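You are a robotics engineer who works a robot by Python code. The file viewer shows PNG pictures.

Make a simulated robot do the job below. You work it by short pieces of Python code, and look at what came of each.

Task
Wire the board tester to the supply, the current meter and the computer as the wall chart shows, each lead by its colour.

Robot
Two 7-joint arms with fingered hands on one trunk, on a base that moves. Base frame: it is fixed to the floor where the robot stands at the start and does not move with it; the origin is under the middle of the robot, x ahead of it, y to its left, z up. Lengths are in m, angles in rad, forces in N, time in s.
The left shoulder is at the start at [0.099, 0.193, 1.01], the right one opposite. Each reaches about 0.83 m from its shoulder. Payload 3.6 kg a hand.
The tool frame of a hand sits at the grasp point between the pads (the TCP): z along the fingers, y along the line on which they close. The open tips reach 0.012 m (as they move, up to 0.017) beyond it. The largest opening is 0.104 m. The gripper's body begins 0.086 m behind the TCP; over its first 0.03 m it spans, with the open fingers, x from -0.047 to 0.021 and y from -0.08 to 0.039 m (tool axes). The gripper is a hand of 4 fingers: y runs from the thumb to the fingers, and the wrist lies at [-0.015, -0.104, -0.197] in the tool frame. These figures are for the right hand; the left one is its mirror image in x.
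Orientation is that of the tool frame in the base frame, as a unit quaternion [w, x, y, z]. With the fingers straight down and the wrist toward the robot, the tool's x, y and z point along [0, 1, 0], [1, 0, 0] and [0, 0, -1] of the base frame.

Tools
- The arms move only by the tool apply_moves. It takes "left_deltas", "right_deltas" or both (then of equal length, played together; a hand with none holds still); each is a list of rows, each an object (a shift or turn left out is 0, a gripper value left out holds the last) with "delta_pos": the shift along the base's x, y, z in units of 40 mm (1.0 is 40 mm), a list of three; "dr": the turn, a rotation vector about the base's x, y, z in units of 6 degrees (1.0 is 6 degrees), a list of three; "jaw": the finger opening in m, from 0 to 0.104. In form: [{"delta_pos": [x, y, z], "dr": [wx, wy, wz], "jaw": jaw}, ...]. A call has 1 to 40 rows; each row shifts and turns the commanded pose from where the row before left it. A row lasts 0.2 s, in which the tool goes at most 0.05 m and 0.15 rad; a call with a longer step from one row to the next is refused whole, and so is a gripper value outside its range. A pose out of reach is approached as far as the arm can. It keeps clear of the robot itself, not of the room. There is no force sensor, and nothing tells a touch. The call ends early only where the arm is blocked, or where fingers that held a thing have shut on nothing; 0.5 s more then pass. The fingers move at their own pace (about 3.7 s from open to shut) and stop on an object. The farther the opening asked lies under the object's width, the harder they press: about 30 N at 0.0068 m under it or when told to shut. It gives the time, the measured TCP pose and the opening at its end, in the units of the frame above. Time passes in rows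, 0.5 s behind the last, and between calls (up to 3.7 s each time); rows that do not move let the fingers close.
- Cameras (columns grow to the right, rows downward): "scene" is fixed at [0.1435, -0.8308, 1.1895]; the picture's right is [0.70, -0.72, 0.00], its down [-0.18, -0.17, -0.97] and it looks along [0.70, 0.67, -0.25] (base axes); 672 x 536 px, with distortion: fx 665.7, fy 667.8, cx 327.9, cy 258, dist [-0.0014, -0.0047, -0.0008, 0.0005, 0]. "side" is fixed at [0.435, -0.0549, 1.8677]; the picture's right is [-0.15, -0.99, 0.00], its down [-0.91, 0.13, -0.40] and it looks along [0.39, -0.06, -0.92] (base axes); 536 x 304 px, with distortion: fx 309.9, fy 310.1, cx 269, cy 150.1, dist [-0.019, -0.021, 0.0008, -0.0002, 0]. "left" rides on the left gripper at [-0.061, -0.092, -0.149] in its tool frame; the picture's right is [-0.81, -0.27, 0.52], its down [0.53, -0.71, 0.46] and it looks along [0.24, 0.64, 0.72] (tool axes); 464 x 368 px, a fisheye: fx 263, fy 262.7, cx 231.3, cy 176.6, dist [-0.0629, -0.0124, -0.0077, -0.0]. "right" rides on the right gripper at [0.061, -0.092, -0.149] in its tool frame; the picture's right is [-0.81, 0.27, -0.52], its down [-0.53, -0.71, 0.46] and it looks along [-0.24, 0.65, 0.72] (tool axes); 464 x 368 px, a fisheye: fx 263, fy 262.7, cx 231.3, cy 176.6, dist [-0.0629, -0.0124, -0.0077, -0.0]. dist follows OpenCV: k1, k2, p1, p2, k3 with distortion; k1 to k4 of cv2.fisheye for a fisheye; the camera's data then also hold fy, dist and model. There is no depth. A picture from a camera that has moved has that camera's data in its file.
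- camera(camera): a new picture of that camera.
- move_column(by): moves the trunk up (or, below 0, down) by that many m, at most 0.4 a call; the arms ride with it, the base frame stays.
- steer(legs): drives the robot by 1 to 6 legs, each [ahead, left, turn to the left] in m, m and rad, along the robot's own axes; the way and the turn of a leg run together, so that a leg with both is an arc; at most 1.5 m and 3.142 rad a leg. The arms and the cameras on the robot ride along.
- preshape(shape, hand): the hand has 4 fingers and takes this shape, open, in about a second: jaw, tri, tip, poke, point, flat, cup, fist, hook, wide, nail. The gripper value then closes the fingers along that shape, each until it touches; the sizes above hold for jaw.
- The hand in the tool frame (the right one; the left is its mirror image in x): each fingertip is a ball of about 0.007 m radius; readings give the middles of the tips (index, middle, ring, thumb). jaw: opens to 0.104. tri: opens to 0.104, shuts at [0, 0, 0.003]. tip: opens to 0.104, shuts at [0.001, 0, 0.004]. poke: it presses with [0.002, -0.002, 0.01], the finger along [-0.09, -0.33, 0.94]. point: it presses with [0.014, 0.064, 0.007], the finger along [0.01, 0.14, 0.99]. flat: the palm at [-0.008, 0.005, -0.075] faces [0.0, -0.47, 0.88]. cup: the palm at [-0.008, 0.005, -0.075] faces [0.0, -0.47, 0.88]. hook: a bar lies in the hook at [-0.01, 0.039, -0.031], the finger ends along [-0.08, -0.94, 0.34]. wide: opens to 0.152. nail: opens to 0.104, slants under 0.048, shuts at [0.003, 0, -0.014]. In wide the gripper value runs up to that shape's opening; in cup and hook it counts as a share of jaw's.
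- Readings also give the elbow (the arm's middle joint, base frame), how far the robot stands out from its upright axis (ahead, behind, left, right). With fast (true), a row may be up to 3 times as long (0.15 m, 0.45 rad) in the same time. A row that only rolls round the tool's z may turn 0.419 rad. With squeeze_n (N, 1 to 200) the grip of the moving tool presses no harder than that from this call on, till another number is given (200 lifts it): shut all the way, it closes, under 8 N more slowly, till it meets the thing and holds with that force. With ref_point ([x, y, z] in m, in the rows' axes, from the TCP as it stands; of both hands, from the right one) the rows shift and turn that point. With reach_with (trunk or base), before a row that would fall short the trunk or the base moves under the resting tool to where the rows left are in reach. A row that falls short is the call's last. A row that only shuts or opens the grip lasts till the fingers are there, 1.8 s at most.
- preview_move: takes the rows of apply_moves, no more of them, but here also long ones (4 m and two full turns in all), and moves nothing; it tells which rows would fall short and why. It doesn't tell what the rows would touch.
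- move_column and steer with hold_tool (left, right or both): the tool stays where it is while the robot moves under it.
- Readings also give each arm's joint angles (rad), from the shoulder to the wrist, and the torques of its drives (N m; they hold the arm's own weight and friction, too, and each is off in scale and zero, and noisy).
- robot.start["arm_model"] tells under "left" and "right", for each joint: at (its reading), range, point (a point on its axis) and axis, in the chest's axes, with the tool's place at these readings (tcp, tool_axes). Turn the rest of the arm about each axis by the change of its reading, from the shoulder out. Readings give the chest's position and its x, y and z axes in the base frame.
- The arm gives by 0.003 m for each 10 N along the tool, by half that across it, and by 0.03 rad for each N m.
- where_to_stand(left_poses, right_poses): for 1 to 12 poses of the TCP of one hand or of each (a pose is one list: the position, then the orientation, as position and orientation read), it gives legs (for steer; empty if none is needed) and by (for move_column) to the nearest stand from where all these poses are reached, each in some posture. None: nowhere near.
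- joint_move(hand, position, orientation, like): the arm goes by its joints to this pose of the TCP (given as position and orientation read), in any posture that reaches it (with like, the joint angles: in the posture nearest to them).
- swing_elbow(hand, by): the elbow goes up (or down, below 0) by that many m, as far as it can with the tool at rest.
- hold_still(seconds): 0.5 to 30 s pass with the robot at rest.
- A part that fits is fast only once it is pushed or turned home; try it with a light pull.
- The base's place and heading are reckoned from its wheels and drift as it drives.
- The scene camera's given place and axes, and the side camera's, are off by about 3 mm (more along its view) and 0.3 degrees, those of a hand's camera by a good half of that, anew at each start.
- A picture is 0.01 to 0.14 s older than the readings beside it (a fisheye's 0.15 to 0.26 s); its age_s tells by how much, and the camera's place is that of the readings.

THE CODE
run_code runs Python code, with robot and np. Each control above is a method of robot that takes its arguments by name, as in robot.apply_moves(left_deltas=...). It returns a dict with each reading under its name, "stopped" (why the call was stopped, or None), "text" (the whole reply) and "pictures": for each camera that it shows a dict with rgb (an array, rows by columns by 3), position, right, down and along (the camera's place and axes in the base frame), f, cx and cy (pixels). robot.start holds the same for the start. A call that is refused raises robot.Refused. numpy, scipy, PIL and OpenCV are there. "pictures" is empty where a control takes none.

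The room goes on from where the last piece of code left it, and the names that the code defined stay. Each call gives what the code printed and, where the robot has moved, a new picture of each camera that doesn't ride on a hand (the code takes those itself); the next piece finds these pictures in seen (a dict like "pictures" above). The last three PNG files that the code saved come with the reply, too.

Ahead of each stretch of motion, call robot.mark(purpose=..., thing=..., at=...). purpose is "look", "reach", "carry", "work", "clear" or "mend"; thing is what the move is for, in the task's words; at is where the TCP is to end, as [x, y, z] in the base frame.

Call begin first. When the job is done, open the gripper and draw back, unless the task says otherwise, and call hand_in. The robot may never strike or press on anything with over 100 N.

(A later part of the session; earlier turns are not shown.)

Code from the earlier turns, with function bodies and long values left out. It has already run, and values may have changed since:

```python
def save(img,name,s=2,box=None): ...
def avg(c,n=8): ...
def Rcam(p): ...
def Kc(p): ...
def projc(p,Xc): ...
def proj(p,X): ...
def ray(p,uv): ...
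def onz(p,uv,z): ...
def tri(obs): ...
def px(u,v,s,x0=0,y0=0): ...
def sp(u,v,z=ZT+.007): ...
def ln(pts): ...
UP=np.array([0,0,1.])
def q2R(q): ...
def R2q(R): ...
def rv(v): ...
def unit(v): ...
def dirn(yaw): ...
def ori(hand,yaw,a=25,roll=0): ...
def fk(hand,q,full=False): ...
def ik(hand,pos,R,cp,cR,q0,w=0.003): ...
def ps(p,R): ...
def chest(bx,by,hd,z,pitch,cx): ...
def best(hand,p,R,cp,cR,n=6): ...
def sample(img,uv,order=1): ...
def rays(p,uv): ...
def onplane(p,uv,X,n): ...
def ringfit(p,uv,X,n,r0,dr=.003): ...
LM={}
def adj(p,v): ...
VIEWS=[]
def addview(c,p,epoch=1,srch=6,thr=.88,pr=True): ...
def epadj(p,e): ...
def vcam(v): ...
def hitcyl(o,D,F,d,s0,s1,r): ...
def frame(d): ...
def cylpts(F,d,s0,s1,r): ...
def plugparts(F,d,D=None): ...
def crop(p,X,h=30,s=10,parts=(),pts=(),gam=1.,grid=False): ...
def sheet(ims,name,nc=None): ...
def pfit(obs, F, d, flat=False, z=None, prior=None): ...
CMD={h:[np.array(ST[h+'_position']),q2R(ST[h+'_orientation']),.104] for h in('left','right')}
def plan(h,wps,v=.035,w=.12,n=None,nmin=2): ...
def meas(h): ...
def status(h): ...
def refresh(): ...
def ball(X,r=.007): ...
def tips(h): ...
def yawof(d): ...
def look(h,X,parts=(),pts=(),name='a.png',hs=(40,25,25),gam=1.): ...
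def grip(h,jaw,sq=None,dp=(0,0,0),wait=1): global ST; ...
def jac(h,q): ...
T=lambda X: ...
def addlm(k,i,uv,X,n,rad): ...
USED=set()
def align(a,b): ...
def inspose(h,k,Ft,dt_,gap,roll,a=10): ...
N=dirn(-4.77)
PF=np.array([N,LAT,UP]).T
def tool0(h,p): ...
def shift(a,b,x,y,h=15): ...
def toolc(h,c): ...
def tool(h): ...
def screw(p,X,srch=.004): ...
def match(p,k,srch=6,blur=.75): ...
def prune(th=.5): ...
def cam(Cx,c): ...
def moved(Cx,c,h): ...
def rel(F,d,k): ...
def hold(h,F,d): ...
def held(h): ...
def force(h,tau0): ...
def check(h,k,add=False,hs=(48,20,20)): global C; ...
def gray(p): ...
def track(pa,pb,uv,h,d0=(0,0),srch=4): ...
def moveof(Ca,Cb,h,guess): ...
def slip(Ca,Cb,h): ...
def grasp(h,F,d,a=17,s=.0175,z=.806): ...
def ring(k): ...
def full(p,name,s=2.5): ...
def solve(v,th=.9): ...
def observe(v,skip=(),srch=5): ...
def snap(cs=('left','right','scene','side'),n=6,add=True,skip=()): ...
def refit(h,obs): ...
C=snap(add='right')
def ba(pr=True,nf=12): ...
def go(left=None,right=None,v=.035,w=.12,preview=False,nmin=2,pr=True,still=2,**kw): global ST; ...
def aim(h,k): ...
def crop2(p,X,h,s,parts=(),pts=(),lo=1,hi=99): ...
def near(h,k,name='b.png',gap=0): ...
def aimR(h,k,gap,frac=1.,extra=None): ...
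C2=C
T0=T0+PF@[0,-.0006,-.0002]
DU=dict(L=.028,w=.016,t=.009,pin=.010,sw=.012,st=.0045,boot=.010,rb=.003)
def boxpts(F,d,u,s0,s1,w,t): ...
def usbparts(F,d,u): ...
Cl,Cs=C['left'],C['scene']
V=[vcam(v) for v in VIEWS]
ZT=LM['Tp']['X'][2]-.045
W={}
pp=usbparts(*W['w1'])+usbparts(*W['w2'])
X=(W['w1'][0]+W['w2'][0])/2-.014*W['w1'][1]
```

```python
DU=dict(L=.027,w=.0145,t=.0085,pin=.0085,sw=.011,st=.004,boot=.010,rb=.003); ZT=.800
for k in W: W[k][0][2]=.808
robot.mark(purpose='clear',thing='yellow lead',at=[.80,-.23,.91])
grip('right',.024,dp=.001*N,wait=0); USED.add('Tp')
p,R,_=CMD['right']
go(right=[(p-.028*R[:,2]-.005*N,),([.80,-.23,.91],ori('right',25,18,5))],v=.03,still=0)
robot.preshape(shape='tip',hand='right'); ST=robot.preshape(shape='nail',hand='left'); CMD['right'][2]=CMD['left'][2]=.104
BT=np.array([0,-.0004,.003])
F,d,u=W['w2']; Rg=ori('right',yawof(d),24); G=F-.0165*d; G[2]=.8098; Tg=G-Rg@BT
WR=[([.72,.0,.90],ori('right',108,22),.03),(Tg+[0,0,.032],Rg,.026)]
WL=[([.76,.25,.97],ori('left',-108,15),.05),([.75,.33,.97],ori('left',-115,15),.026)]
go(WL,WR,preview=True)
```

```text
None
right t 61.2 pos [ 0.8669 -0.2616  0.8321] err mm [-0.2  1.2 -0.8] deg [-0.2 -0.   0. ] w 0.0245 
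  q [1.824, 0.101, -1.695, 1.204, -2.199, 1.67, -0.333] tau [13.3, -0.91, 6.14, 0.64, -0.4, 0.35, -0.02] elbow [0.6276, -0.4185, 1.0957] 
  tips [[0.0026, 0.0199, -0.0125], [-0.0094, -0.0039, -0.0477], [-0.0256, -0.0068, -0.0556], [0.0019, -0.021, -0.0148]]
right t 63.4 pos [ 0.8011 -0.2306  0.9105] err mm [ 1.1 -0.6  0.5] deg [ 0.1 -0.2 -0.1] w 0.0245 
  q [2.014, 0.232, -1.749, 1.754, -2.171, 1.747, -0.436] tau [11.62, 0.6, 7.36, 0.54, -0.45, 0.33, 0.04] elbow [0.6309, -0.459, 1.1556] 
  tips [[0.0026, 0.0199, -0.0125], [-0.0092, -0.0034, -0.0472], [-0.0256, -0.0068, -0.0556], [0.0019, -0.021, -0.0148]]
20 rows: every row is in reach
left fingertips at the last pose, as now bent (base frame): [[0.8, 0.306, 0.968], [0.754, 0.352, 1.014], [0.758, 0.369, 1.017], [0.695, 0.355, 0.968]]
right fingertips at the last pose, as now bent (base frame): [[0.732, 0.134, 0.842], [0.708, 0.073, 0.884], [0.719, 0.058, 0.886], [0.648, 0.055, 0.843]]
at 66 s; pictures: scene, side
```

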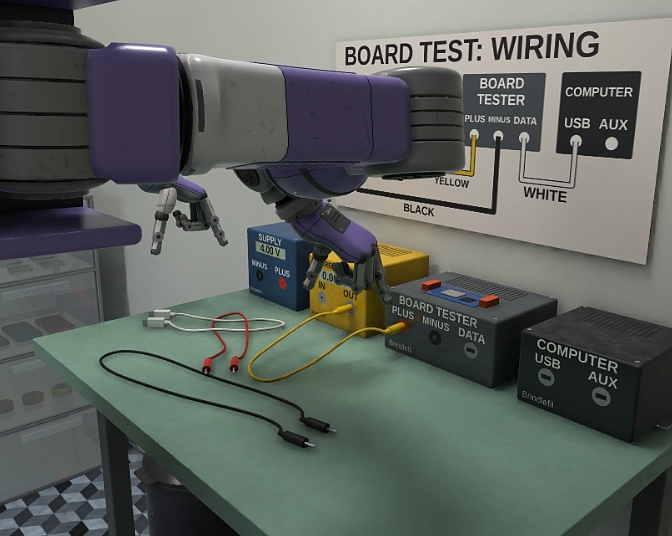

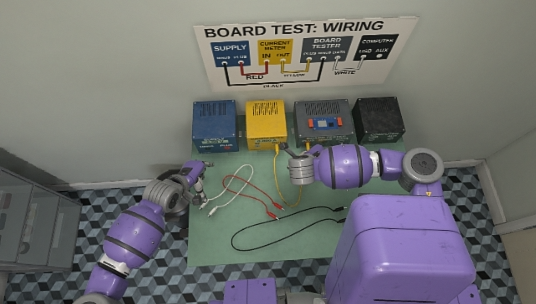

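```python
C=snap(add=True)
robot.mark(purpose='reach',thing='white lead',at=Tg.tolist())
go(WL,WR)
C=snap(add=True); print(tool('right')[0]-CMD['right'][0], tool('left')[0]-CMD['left'][0])
pp=usbparts(*W['w1'])+usbparts(*W['w2'])
look('right',G,pp,hs=(48,24,24),gam=.9)
full(C['right'],'b.png',2); full(C['left'],'c.png',2)
```

```text
left Sp Mi Tm t5 pM1 pM2 pT1 pT2 vM1 vS1 vS2 sS2 sM1 sM2 sT1 bT4 d [ 0.6 -0.4 -0.6 -0.2  0.7  0.3] rms 0.10
right Mi Tm Cu t2 pM1 pM2 pT1 pT2 pT3 vT2 sM2 sT1 sT2 sC1 bT2 bT3 bT4 d [-0.6 -0.7  0.   1.   2.2  2.2] rms 0.14
left t 80.4 pos [0.7497 0.3313 0.9703] err mm [-0.3  1.3  0.3] deg [-0.1 -0.2  0.3] w 0.0257 
  q [1.382, 1.517, -0.902, 1.056, 2.194, -1.292, -0.833] tau [7.44, 11.42, 8.52, -1.09, 0.84, 0.13, 0.19] elbow [0.4247, 0.2997, 1.1624] 
  tips [[-0.0017, 0.0201, -0.0144], [0.0085, -0.0045, -0.0484], [0.024, -0.007, -0.0558], [-0.0013, -0.0204, -0.0142]]
right t 80.4 pos [0.6904 0.0964 0.8456] err mm [-1.7 -0.   1.1] deg [0.2 0.  0. ] w 0.0236 
  q [1.696, -0.204, -1.679, 1.271, -2.089, 0.698, -2.224] tau [11.2, -4.11, 7.46, 1.69, -0.09, -0.49, 0.02] elbow [0.6142, -0.3229, 1.0662] 
  tips [[0.0002, 0.0199, 0.0037], [-0.0092, -0.0034, -0.0472], [-0.0256, -0.0068, -0.0556], [0.0, -0.0212, 0.0038]]
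left Sm Sp Mi Tm Td Ca pS pM1 pM2 pT1 pT2 pT3 pC1 sS1 sS2 d [ 0.7 -0.2  0.4 -1.1 -0.8  0.2] rms 0.09
right pS vS1 d [-0.   0.2 -0.4  1.9  3.6  0.1] rms 0.09
[-0.0026 -0.0005  0.0003] [ 0.0003 -0.0004  0.0009]
at 80 s; pictures: scene, side, a.png, b.png, c.png
```

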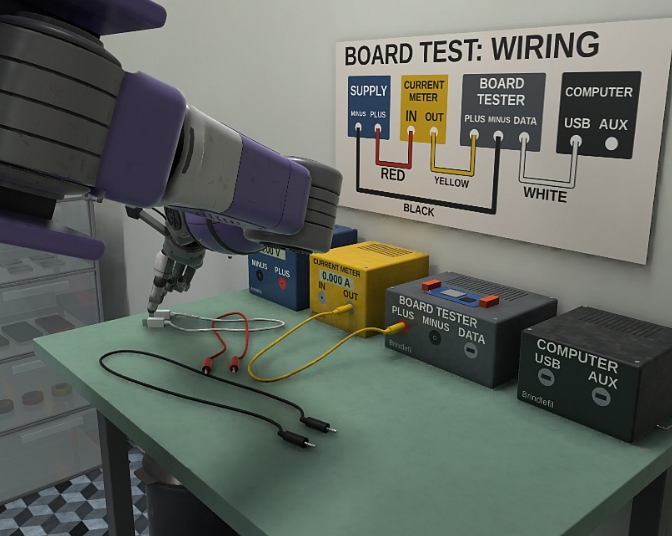

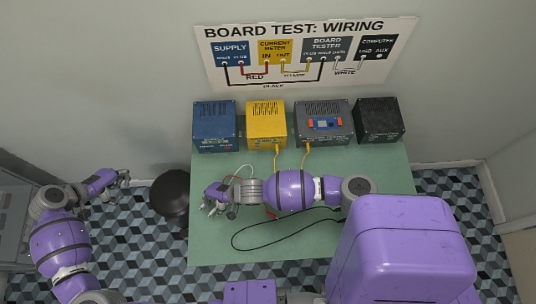

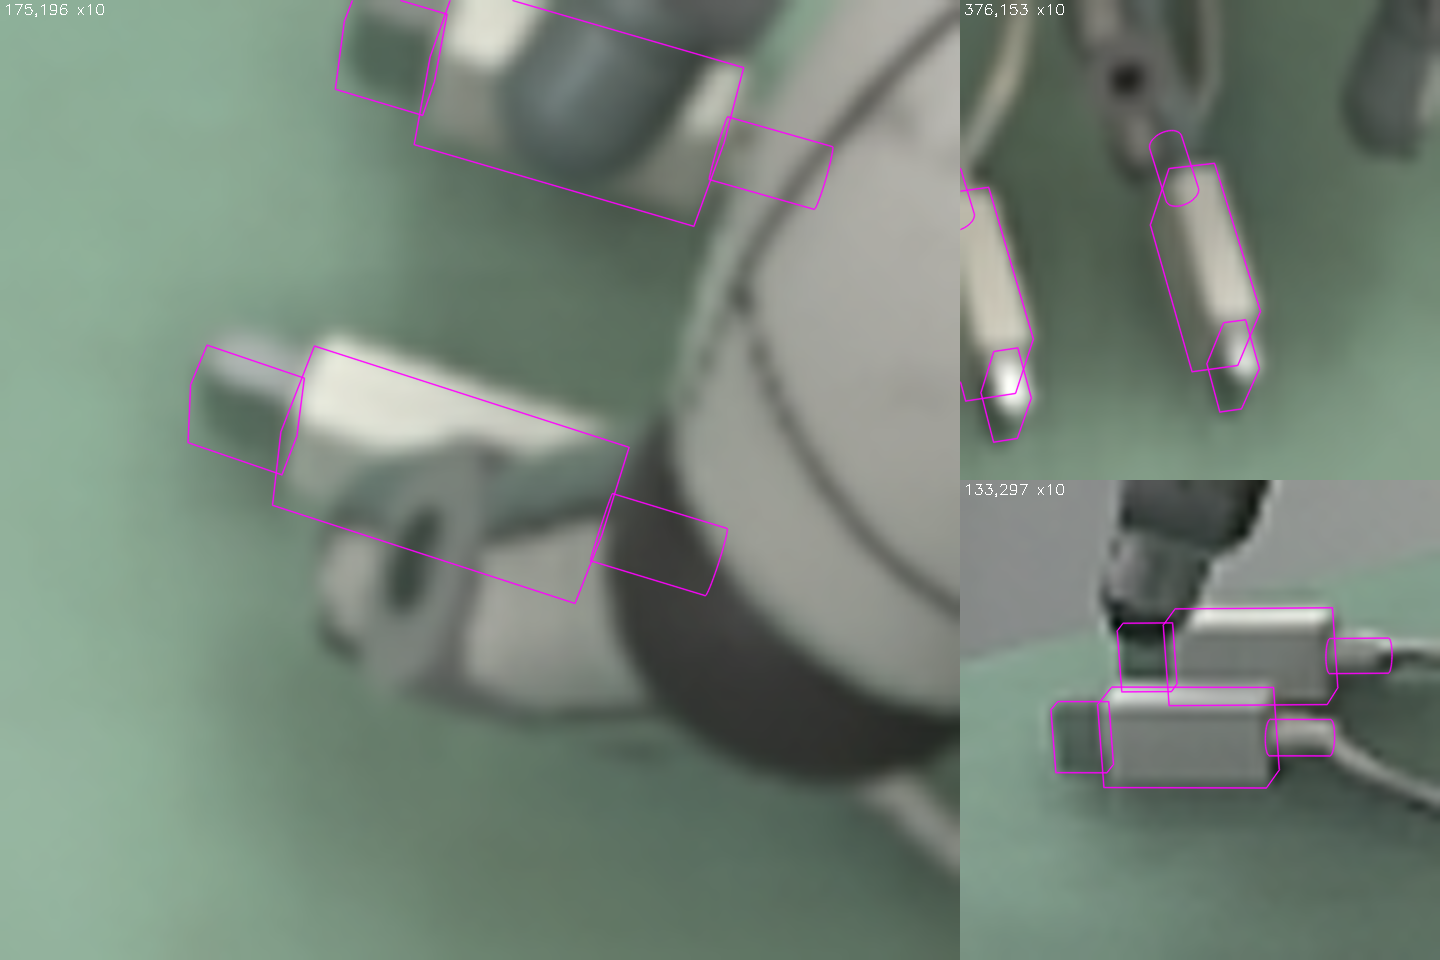

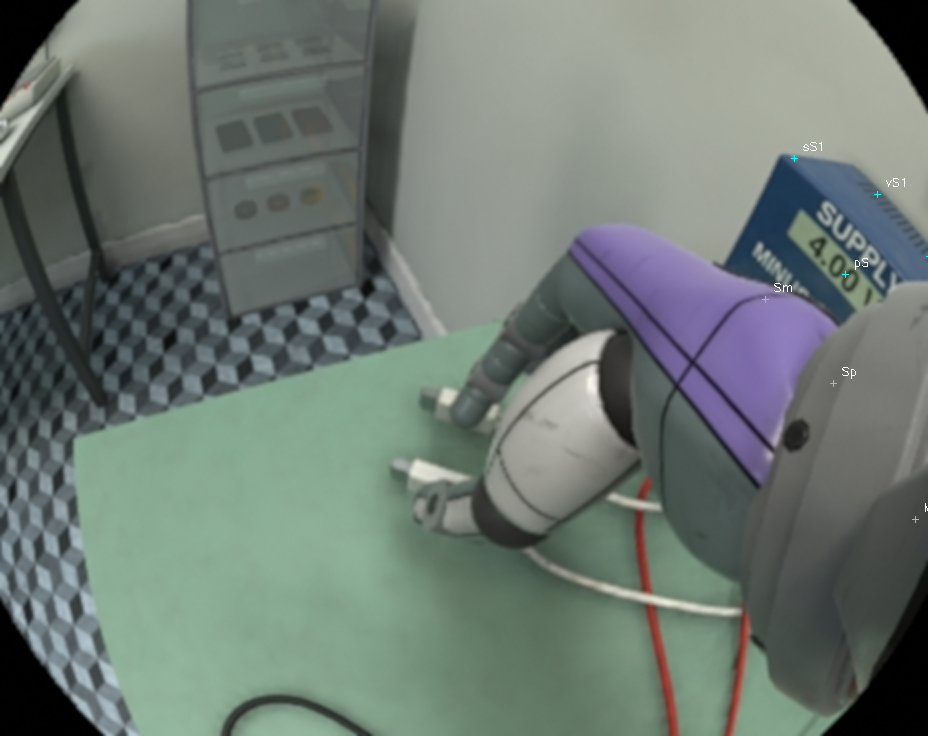

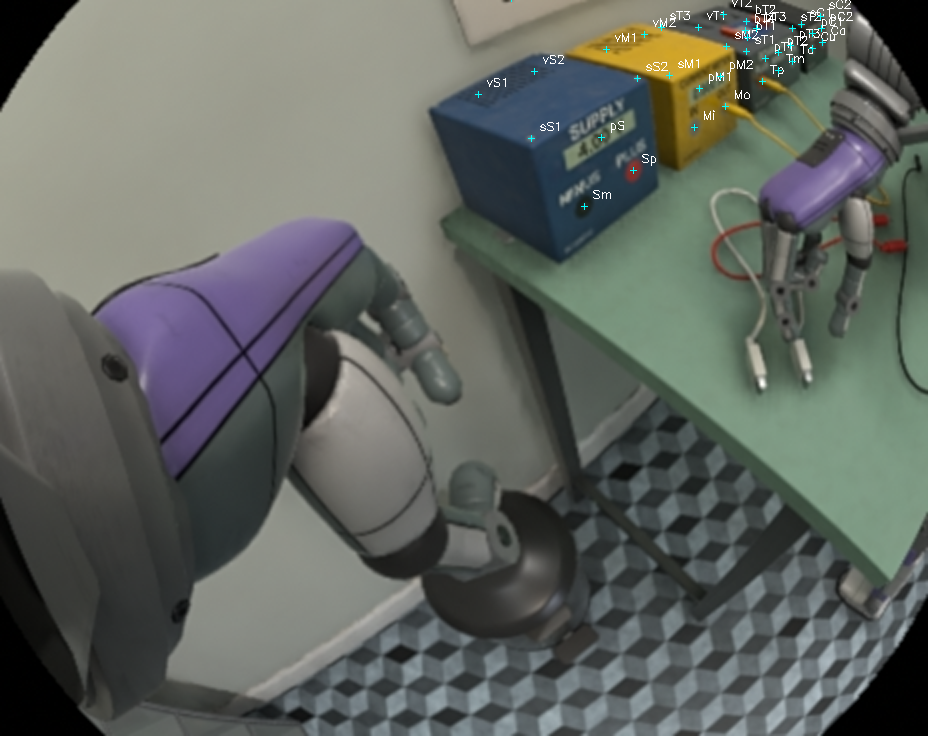

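```python
Tg2=Tg+[.003,.0007,-.0008]
go(right=[(Tg2+[0,0,.018],),(Tg2,)],v=.012,still=0)
grip('right',0,8,wait=2)
Cg=C=snap(add=False); print(tool('right')[0]-CMD['right'][0])
look('right',G,pp,hs=(48,24,24),gam=.9)
```

```text
right t 81.9 pos [0.6956 0.097  0.8136] err mm [ 0.5 -0.1  1.9] deg [0.2 0.  0. ] w 0.0237 
  q [1.6, -0.22, -1.655, 1.178, -2.117, 0.674, -2.321] tau [9.61, -6.2, 5.75, 1.54, -0.01, -0.33, -0.11] elbow [0.5985, -0.313, 1.0378] 
  tips [[0.0002, 0.0199, 0.0037], [-0.0092, -0.0034, -0.0472], [-0.0256, -0.0068, -0.0556], [0.0, -0.0212, 0.0038]]
None
right t 84.0 pos [0.6953 0.097  0.8133] err mm [ 0.2 -0.1  1.6] deg [ 0.2  0.  -0.1] w 0.0006 
  q [1.6, -0.222, -1.655, 1.176, -2.117, 0.674, -2.321] tau [10.17, -4.95, 5.81, 1.59, -0.16, -0.26, -0.11] elbow [0.5985, -0.313, 1.0378] 
  tips [[0.0022, 0.0079, 0.0046], [-0.0094, -0.0039, -0.0567], [-0.0254, -0.0058, -0.0639], [0.0014, -0.0108, 0.004]]
left Sm Sp Mi Tm Td pS pM1 pM2 pT1 pT2 pT3 pC1 sS1 sS2 d [ 0.4  0.1  0.3 -1.9 -0.5  0.2] rms 0.11
right Sm d [ 1.   0.6 -0.7 -1.8  5.4  2.5] rms 0.04
[-0.     -0.0013 -0.0001]
at 84 s; pictures: scene, side, a.png
```

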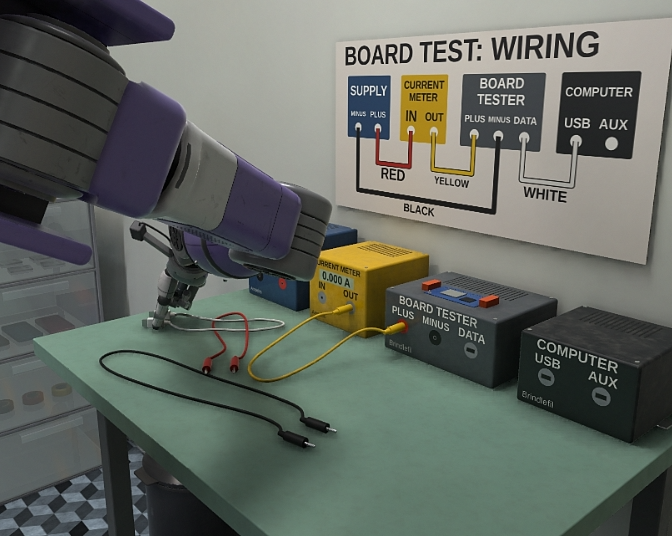

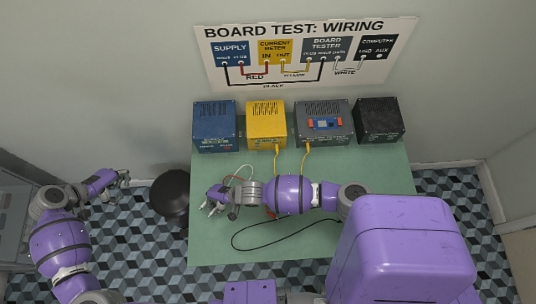

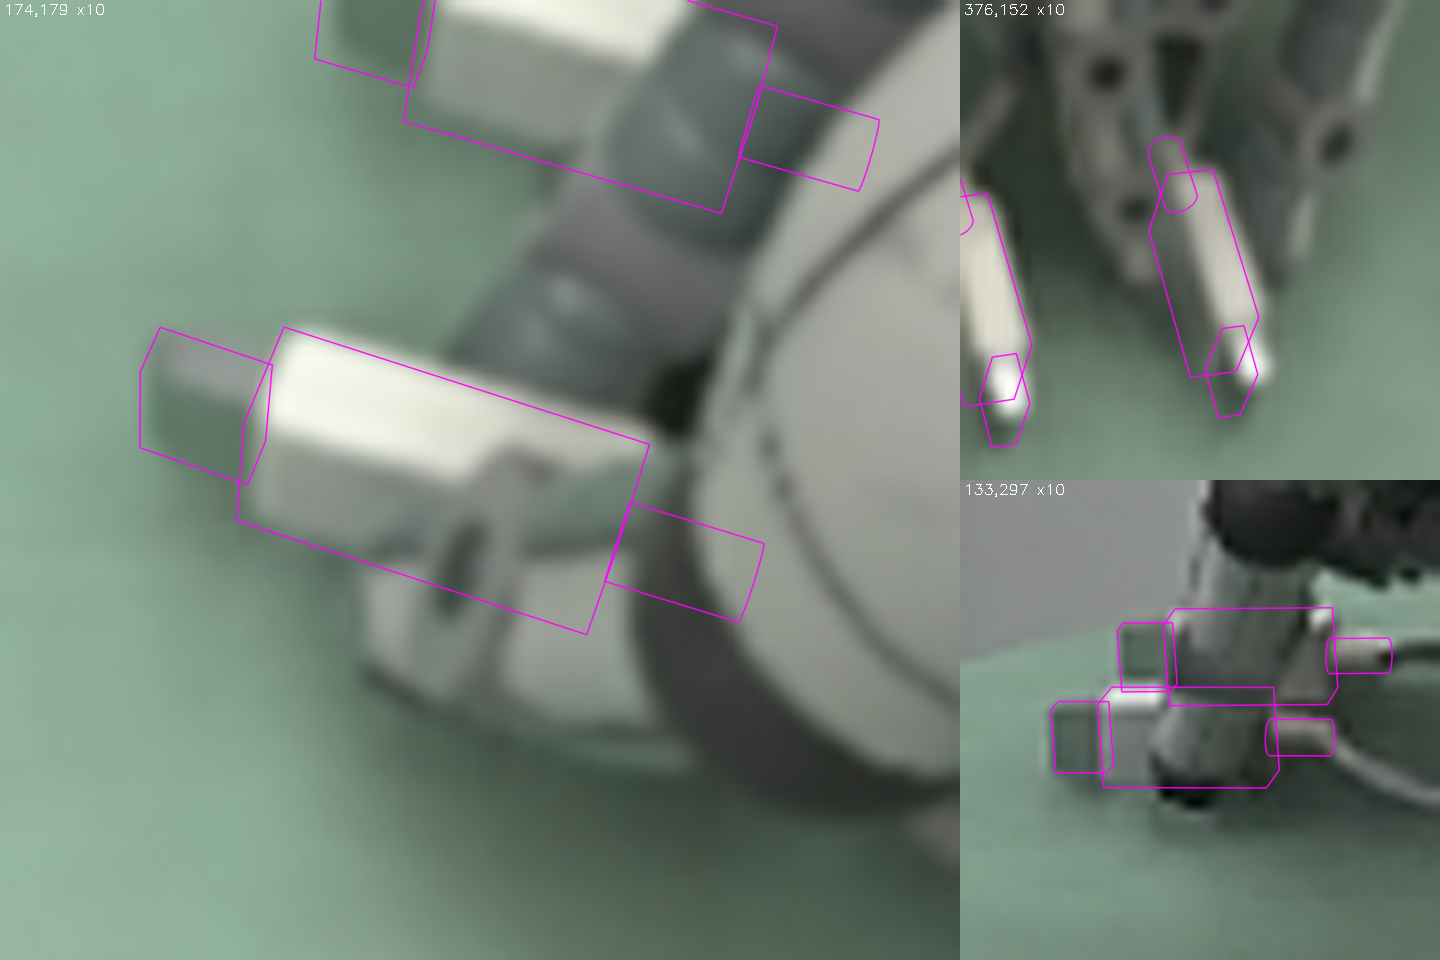

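```python
robot.mark(purpose='carry',thing='white lead',at=(LM['Cu']['X']-.045*N).tolist())
p,R,_=CMD['right']
go(right=[(p+[0,0,.025],)],v=.01,still=0,squeeze_n=12)
C=snap(('right',),add=False); slip(Cg,C,'right')
WR=[([.685,.075,.93],ori('right',125,24,5)),([.69,.03,1.03],ori('right',105,24,15))]
go(right=WR,v=.03)
C=snap(add=False); slip(Cg,C,'right')
save(C['left']['rgb'],'a.png',2); save(C['right']['rgb'],'b.png',2)
```

```text
right t 85.4 pos [0.6963 0.0964 0.838 ] err mm [ 1.2 -0.7  1.3] deg [ 0.3  0.  -0.1] w 0.0002 
  q [1.644, -0.208, -1.63, 1.234, -2.108, 0.719, -2.29] tau [11.13, -5.08, 7.35, 2.06, 0.0, -0.42, 0.02] elbow [0.6067, -0.3206, 1.0509] 
  tips [[0.0007, 0.0085, 0.0049], [-0.0094, -0.0023, -0.0574], [-0.0252, -0.0053, -0.065], [0.0014, -0.0108, 0.004]]
plug, thumb, index px [array([3.9, 1.8]), array([-0.7, -0.1]), array([-0.2,  1.3])]
right t 88.1 pos [0.6919 0.0305 1.0295] err mm [ 1.9  0.5 -0.5] deg [-0.  -0.3 -0.1] w 0.0002 
  q [2.155, -0.08, -1.497, 1.583, -1.803, 1.21, -1.574] tau [11.12, 0.34, 8.26, -0.3, -0.28, -0.24, -0.06] elbow [0.6374, -0.363, 1.203] 
  tips [[0.0007, 0.0085, 0.0049], [-0.0094, -0.0023, -0.0574], [-0.0252, -0.0053, -0.065], [0.0014, -0.0108, 0.004]]
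left Sm Sp Mi Tm Ca pS pM1 pM2 pT1 pT2 pT3 sS1 sS2 d [ 0.4  0.   0.3 -1.9 -0.6  0.2] rms 0.12
right Sm c0 c1 c2 t0 t2 t5 vM1 vS1 vS2 sS1 d [ 0.4  0.6  0.1 -3.6  1.3  2.8] rms 0.07
plug, thumb, index px [array([0.4, 0.1]), array([-0.6, -0.1]), array([-0.1,  1.5])]
at 88 s; pictures: scene, side, a.png, b.png
```

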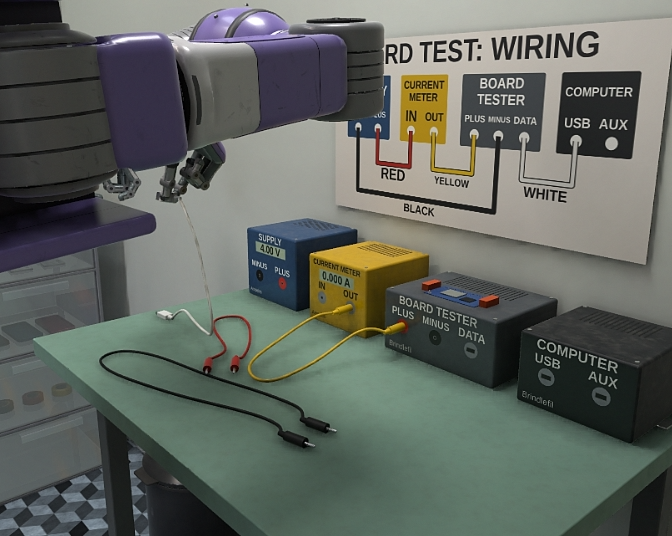

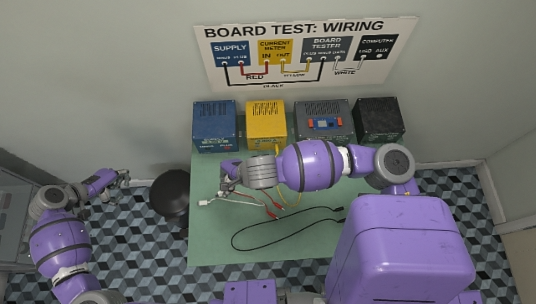

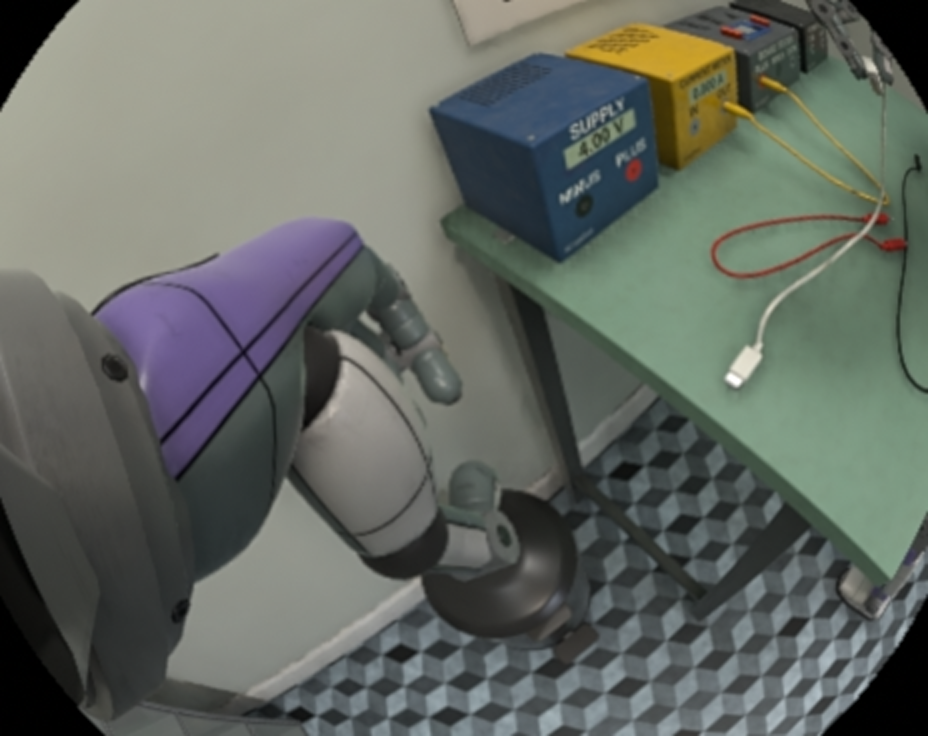

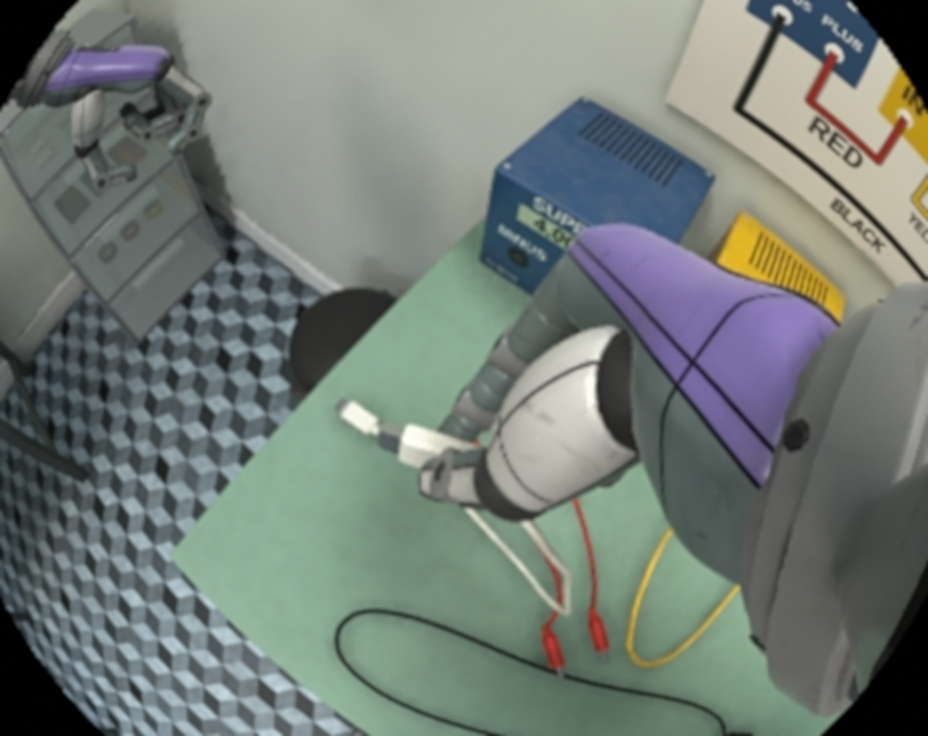

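```python
for z in(1.4,1.45,1.5,1.55): print(z,onz(C['side'],(362,197),z),onz(C['side'],(442,194),z))
print(ST['chest position'],ST['robot x, y, heading'])
def simik(h,wps,v=.035,w=.12,every=3):
    rows,_=plan(h,wps,v,w); p,R=CMD[h][0].copy(),CMD[h][1].copy(); q=np.array(ST[h+'_joint angles']); cp=np.array(ST['chest position']); cR=np.array(ST['chest axes']).T
    for i,r in enumerate(rows):
        p=p+np.array(r['delta_pos'])*.04; R=rv(np.array(r['dr'])*np.radians(6))@R; q,e=ik(h,p,R,cp,cR,q)
        if i%every==0 or i==len(rows)-1: pts=fk(h,q,True)[2]@cR.T+cp; print(i,np.round(p,2),np.round(q,2),'%.4f'%e,np.round(pts[3],2),np.round(pts[5],2))
WR=[([.76,.0,1.19],ori('right',70,24,50)),([.80,-.12,1.29],ori('right',35,24,80)),([.80,-.40,1.29],ori('right',5,24,90))]
simik('right',WR); go(right=WR,preview=True)
```

```text
1.4 [ 0.5351 -0.2197  1.4   ] [ 0.5209 -0.3455  1.4   ]
1.45 [ 0.5243 -0.2026  1.45  ] [ 0.5117 -0.3149  1.45  ]
1.5 [ 0.5136 -0.1854  1.5   ] [ 0.5024 -0.2842  1.5   ]
1.55 [ 0.5028 -0.1682  1.55  ] [ 0.4932 -0.2536  1.55  ]
[0.325, -0.197, 1.1808] [0.2696, -0.1935, -0.081]
0 [0.69 0.03 1.04] [ 2.17 -0.09 -1.48  1.55 -1.77  1.24 -1.58] 0.0000 [ 0.64 -0.36  1.21] [ 0.67 -0.07  1.23]
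3 [0.72 0.02 1.1 ] [ 2.24 -0.16 -1.36  1.24 -1.54  1.44 -1.57] 0.0000 [ 0.63 -0.34  1.23] [ 0.72 -0.07  1.3 ]
6 [0.75 0.01 1.16] [ 2.33 -0.23 -1.27  0.9  -1.38  1.61 -1.53] 0.0000 [ 0.62 -0.32  1.26] [ 0.77 -0.09  1.36]
9 [ 0.77 -0.01  1.21] [ 2.37 -0.23 -1.19  0.69 -1.27  1.71 -1.42] 0.0000 [ 0.61 -0.32  1.27] [ 0.8  -0.13  1.39]
12 [ 0.79 -0.05  1.26] [ 2.36 -0.07 -1.1   0.74 -1.16  1.71 -1.14] 0.0000 [ 0.62 -0.37  1.28] [ 0.82 -0.21  1.42]
15 [ 0.8  -0.11  1.29] [ 2.31  0.16 -1.04  0.99 -1.09  1.64 -0.83] 0.0000 [ 0.62 -0.44  1.26] [ 0.81 -0.29  1.42]
18 [ 0.8  -0.19  1.29] [ 2.23  0.41 -1.    1.25 -1.06  1.58 -0.62] 0.0000 [ 0.61 -0.52  1.24] [ 0.79 -0.38  1.41]
21 [ 0.8  -0.29  1.29] [ 2.18  0.68 -0.95  1.41 -1.03  1.55 -0.53] 0.0000 [ 0.57 -0.59  1.22] [ 0.76 -0.47  1.4 ]
24 [ 0.8  -0.39  1.29] [ 2.13  0.9  -0.9   1.43 -1.02  1.56 -0.57] 0.0000 [ 0.52 -0.64  1.21] [ 0.73 -0.57  1.4 ]
25 [ 0.8  -0.4   1.29] [ 2.13  0.92 -0.89  1.43 -1.01  1.57 -0.58] 0.0000 [ 0.51 -0.64  1.2 ] [ 0.72 -0.58  1.39]
26 rows: every row is in reach
right fingertips at the last pose, as now bent (base frame): [[0.803, -0.396, 1.282], [0.773, -0.452, 1.293], [0.756, -0.454, 1.295], [0.803, -0.397, 1.301]]
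at 88 s; pictures: scene, side
```

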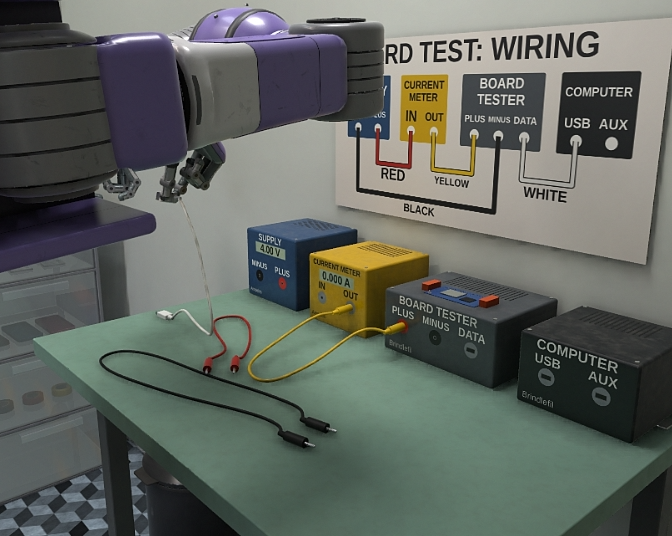

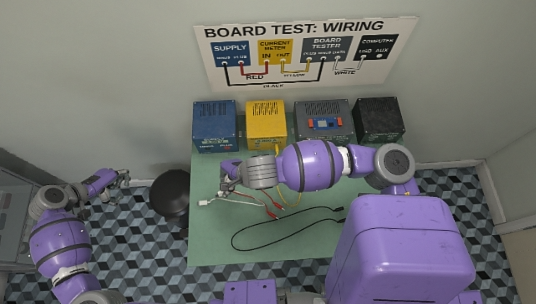

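```python
WR=[([.755,.01,1.19],ori('right',70,24,50)),([.79,-.10,1.295],ori('right',35,24,78)),([.79,-.40,1.29],ori('right',5,24,88))]
go(right=WR,v=.028,still=3)
C=snap(add=False); slip(Cg,C,'right')
save(C['left']['rgb'],'a.png',2); save(C['right']['rgb'],'b.png',2)
```

```text
right t 94.8 pos [ 0.7886 -0.3998  1.2899] err mm [-1.4  0.2 -0.1] deg [ 0.2 -0.  -0.1] w 0.0002 
  q [2.375, 1.012, -1.271, 1.47, -0.848, 1.454, -0.656] tau [10.19, -4.23, 6.79, -0.22, 0.41, -0.41, -0.05] elbow [0.482, -0.6529, 1.242] 
  tips [[0.0007, 0.0085, 0.0049], [-0.0094, -0.0023, -0.0574], [-0.0252, -0.0053, -0.065], [0.0014, -0.0108, 0.004]]
left Sm Sp Mi Tm Ca pS pM1 pM2 pT1 pT2 pT3 sS1 sS2 d [ 0.4  0.   0.5 -1.8 -0.5  0.3] rms 0.13
right c0 c1 c2 c3 c4 c5 c6 c7 t0 t1 t2 t3 t4 t5 t6 sT1 sT2 sC1 bT3 bT4 d [-0.2 -0.7 -0.5 -2.1  3.7  2.6] rms 0.12
plug, thumb, index px [array([12.4,  6.1]), array([ 6.7, -1.8]), array([-10.6,  -2.7])]
at 100 s; pictures: scene, side, a.png, b.png
```

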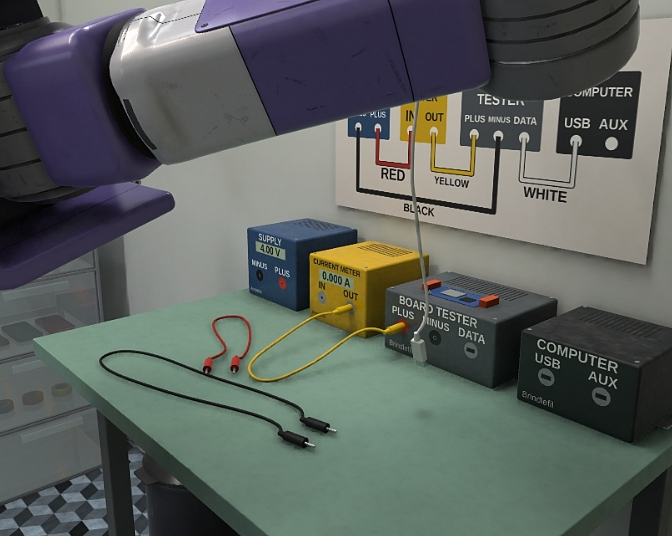

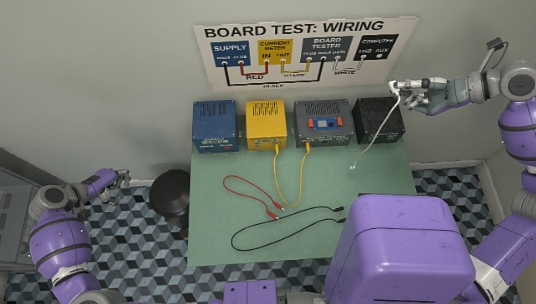

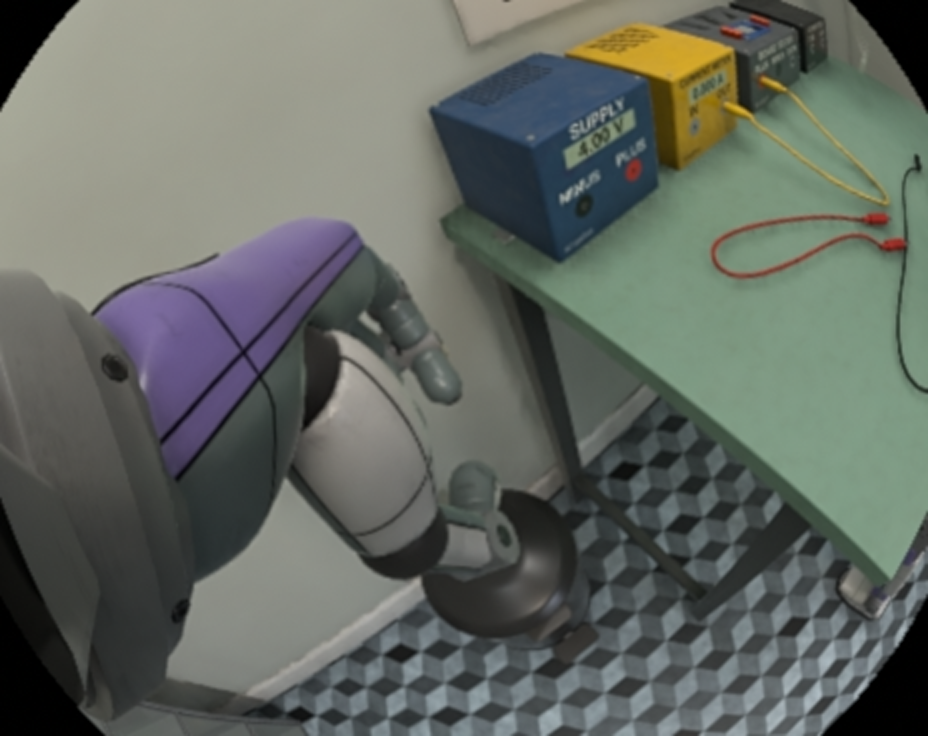

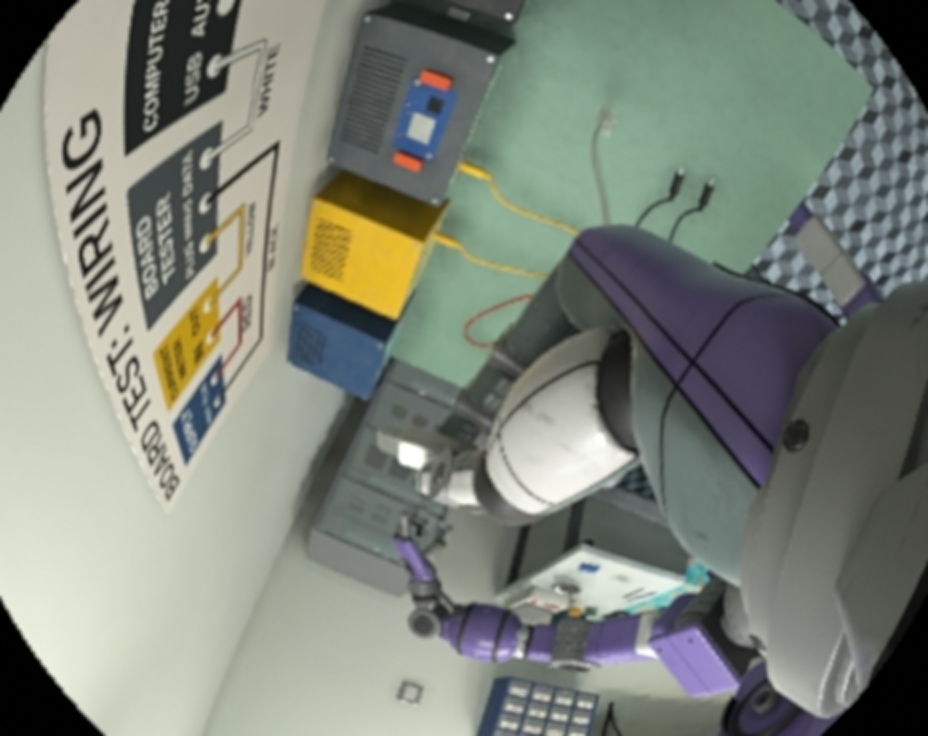

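```python
X,e=tri([(C['scene'],np.array([420.5,366])),(C['side'],np.array([352,167.5])),(C['right'],px(608,120,2))]); print(X,e)
sheet([crop(C['scene'],X+[0,0,.02],30,8),crop(C['right'],X,20,12),crop(C['right'],np.array([215,225]),40,6),crop(Cg['right'],np.array([215,225]),40,6),crop(C['side'],tips('right').mean(0),20,12)],'a.png',3)
Cr=cam(Cg,'right')
p=CMD['right'][0]; dx=np.array([.812,-.362,.80])-X
Rin=ori('right',-4.8,24,88)
WR=[(p+dx,ori('right',0,24,88)),(p+dx+[-.06,-.035,-.06],),([.70,-.47,1.03],Rin),([.73,-.49,.92],),([.80,-.494,.865],)]
WL=[([.75,.15,1.0],ori('left',-125,15)),([.74,-.14,.93],ori('left',-131,15))]
simik('right',WR); simik('left',WL); go(WL,WR,preview=True)
```

```text
[ 0.7504 -0.3943  0.8648] [ 0.1464 -3.1182 -0.2385  1.6861 -1.3501 -1.8865]
0 [ 0.8  -0.39  1.28] [ 2.36  0.99 -1.28  1.46 -0.87  1.43 -0.66] 0.0000 [ 0.49 -0.65  1.24] [ 0.72 -0.57  1.39]
3 [ 0.85 -0.37  1.23] [ 2.28  0.92 -1.34  1.46 -0.96  1.25 -0.64] 0.0000 [ 0.51 -0.64  1.22] [ 0.76 -0.54  1.34]
6 [ 0.81 -0.39  1.18] [ 2.18  1.12 -1.35  1.7  -0.95  1.16 -0.67] 0.0000 [ 0.46 -0.67  1.2 ] [ 0.71 -0.56  1.29]
9 [ 0.75 -0.43  1.12] [ 2.06  1.4  -1.39  1.94 -0.93  1.04 -0.78] 0.0000 [ 0.38 -0.7   1.18] [ 0.65 -0.6   1.23]
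12 [ 0.7  -0.46  1.05] [ 1.94  1.62 -1.51  2.07 -0.9   0.89 -0.98] 0.0000 [ 0.32 -0.7   1.17] [ 0.59 -0.63  1.16]
15 [ 0.71 -0.48  0.96] [ 1.81  1.55 -1.65  1.93 -0.81  0.75 -1.27] 0.0000 [ 0.33 -0.7   1.16] [ 0.6  -0.65  1.07]
18 [ 0.75 -0.49  0.9 ] [ 1.69  1.36 -1.68  1.68 -0.67  0.69 -1.5 ] 0.0000 [ 0.39 -0.7   1.14] [ 0.64 -0.65  1.01]
21 [ 0.8  -0.49  0.86] [ 1.65  1.18 -1.66  1.42 -0.6   0.74 -1.58] 0.0000 [ 0.44 -0.68  1.11] [ 0.69 -0.66  0.98]
0 [0.75 0.32 0.97] [ 1.41  1.53 -0.93  1.11  2.19 -1.28 -0.81] 0.0000 [0.42 0.3  1.16] [0.68 0.42 1.16]
3 [0.75 0.24 0.99] [ 1.42  1.59 -0.93  1.43  2.17 -1.19 -0.64] 0.0000 [0.41 0.3  1.18] [0.69 0.35 1.18]
6 [0.75 0.16 1.  ] [ 1.44  1.57 -0.9   1.69  2.07 -1.12 -0.41] 0.0000 [0.41 0.3  1.17] [0.7  0.27 1.19]
9 [0.75 0.07 0.99] [ 1.46  1.47 -0.9   1.9   1.89 -1.06 -0.15] 0.0000 [0.44 0.3  1.16] [0.71 0.18 1.18]
12 [ 0.75 -0.02  0.98] [ 1.49  1.29 -0.95  2.04  1.65 -1.03  0.14] 0.0000 [0.48 0.28 1.13] [0.71 0.1  1.16]
15 [ 0.74 -0.11  0.94] [ 1.49  1.06 -1.04  2.1   1.36 -1.04  0.41] 0.0000 [0.54 0.24 1.09] [0.71 0.01 1.13]
17 [ 0.74 -0.14  0.93] [ 1.49  0.97 -1.07  2.1   1.26 -1.05  0.49] 0.0000 [0.55 0.22 1.08] [ 0.7  -0.02  1.12]
22 rows: every row is in reach
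left fingertips at the last pose, as now bent (base frame): [[0.755, -0.151, 0.945], [0.749, -0.12, 0.975], [0.759, -0.105, 0.978], [0.724, -0.124, 0.945]]
right fingertips at the last pose, as now bent (base frame): [[0.804, -0.491, 0.857], [0.764, -0.541, 0.87], [0.747, -0.539, 0.872], [0.803, -0.491, 0.876]]
at 100 s; pictures: scene, side, a.png
```

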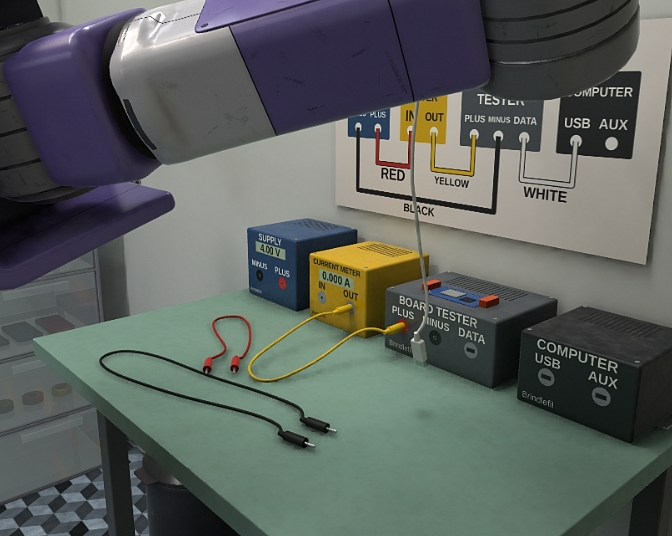

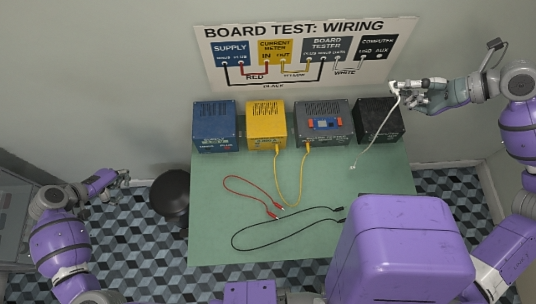

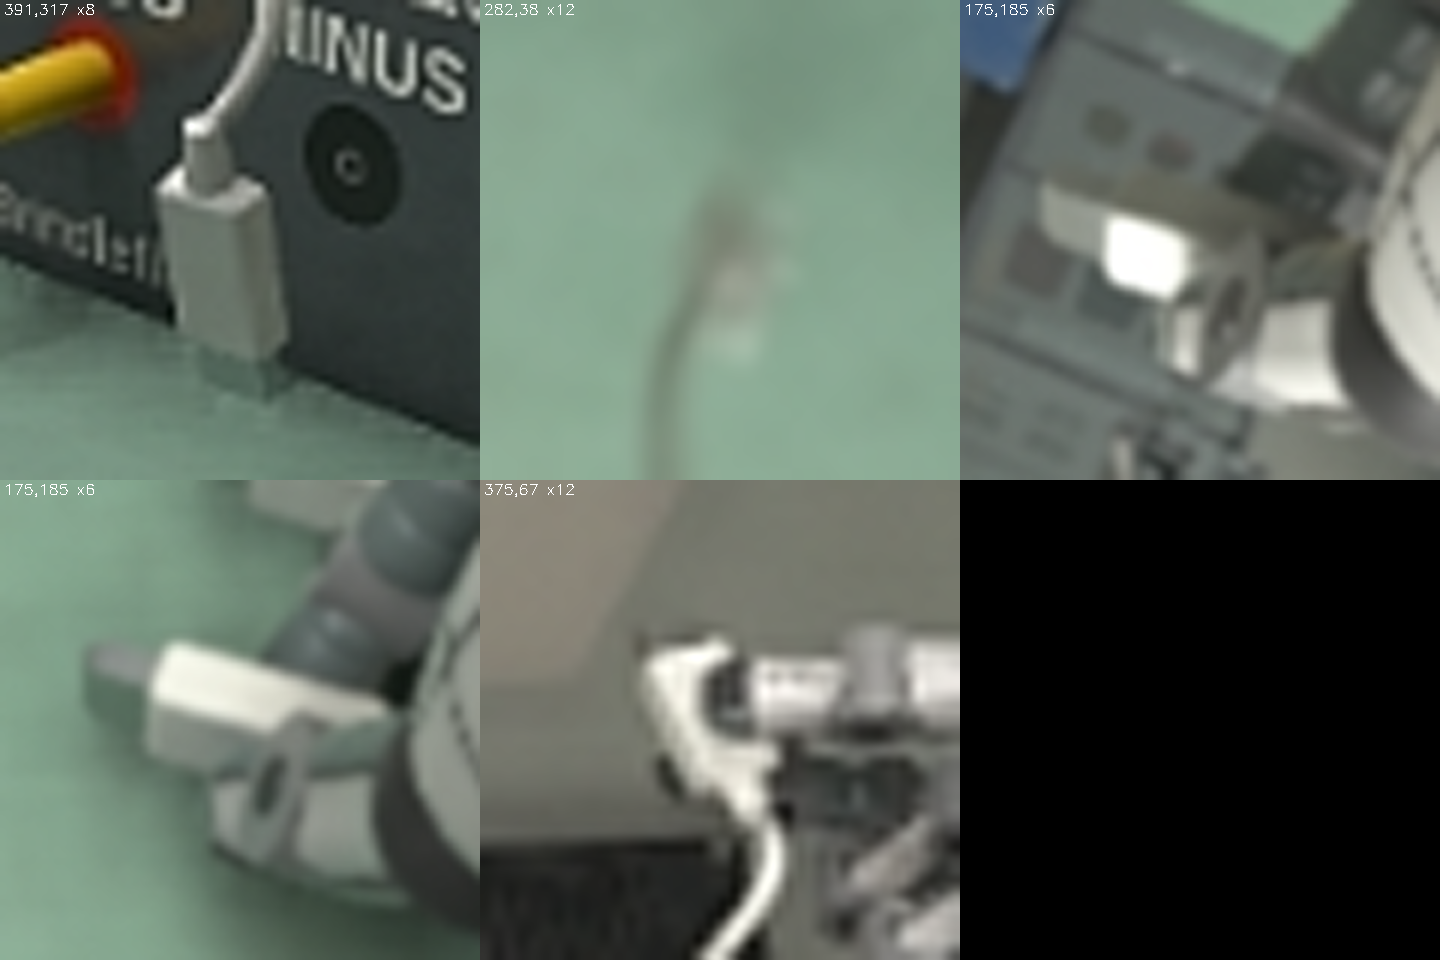

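```python
WR=[(p+dx+[0,0,.003],ori('right',0,24,88)),(p+dx+[-.07,-.025,-.06],),([.70,-.46,1.03],Rin),([.73,-.49,.92],),([.815,-.495,.862],)]
go(WL,WR,v=.03)
C=snap(add=True); print(tool('right')[0]-CMD['right'][0], tool('left')[0]-CMD['left'][0])
full(C['left'],'b.png',2); full(C['right'],'c.png',2)
look('right',tips('right').mean(0)+.01*N,hs=(40,30,24),gam=.9)
```

```text
left t 106.0 pos [ 0.737  -0.1393  0.9306] err mm [-3.   0.7  0.6] deg [-0.1 -0.1  0.6] w 0.0258 
  q [1.48, 0.977, -1.07, 2.112, 1.246, -1.042, 0.508] tau [11.57, 4.59, 8.96, 1.2, 0.07, 0.74, 0.19] elbow [0.5485, 0.2196, 1.0789] 
  tips [[-0.0017, 0.0201, -0.0144], [0.0085, -0.0045, -0.0484], [0.024, -0.007, -0.0558], [-0.0013, -0.0204, -0.0142]]
right t 106.0 pos [ 0.8138 -0.4967  0.8642] err mm [-1.2 -1.7  2.2] deg [-0.1  0.1 -0.3] w 0.0004 
  q [1.656, 1.126, -1.658, 1.347, -0.585, 0.763, -1.593] tau [9.97, 5.74, 6.98, 0.72, 0.37, 0.02, -0.01] elbow [0.4491, -0.6719, 1.1083] 
  tips [[0.0007, 0.0085, 0.0049], [-0.0088, -0.003, -0.0593], [-0.0252, -0.0053, -0.065], [0.001, -0.0114, 0.0035]]
left Td Cu c2 c3 t0 t1 t2 t4 pT1 pT2 pC1 pC2 sT2 sC1 bT3 bT4 d [-0.5 -0.6  0.1  0.6 -1.1 -0.2] rms 0.06
right Cu Ca t0 t1 t2 t4 t5 pC1 pC2 sT2 sC1 sC2 d [-0.9  1.   0.5 -2.   4.9  1.3] rms 0.17
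[-0.0011 -0.0018  0.0007] [-0.0002  0.0005  0.0005]
at 106 s; pictures: scene, side, b.png, c.png, a.png
```

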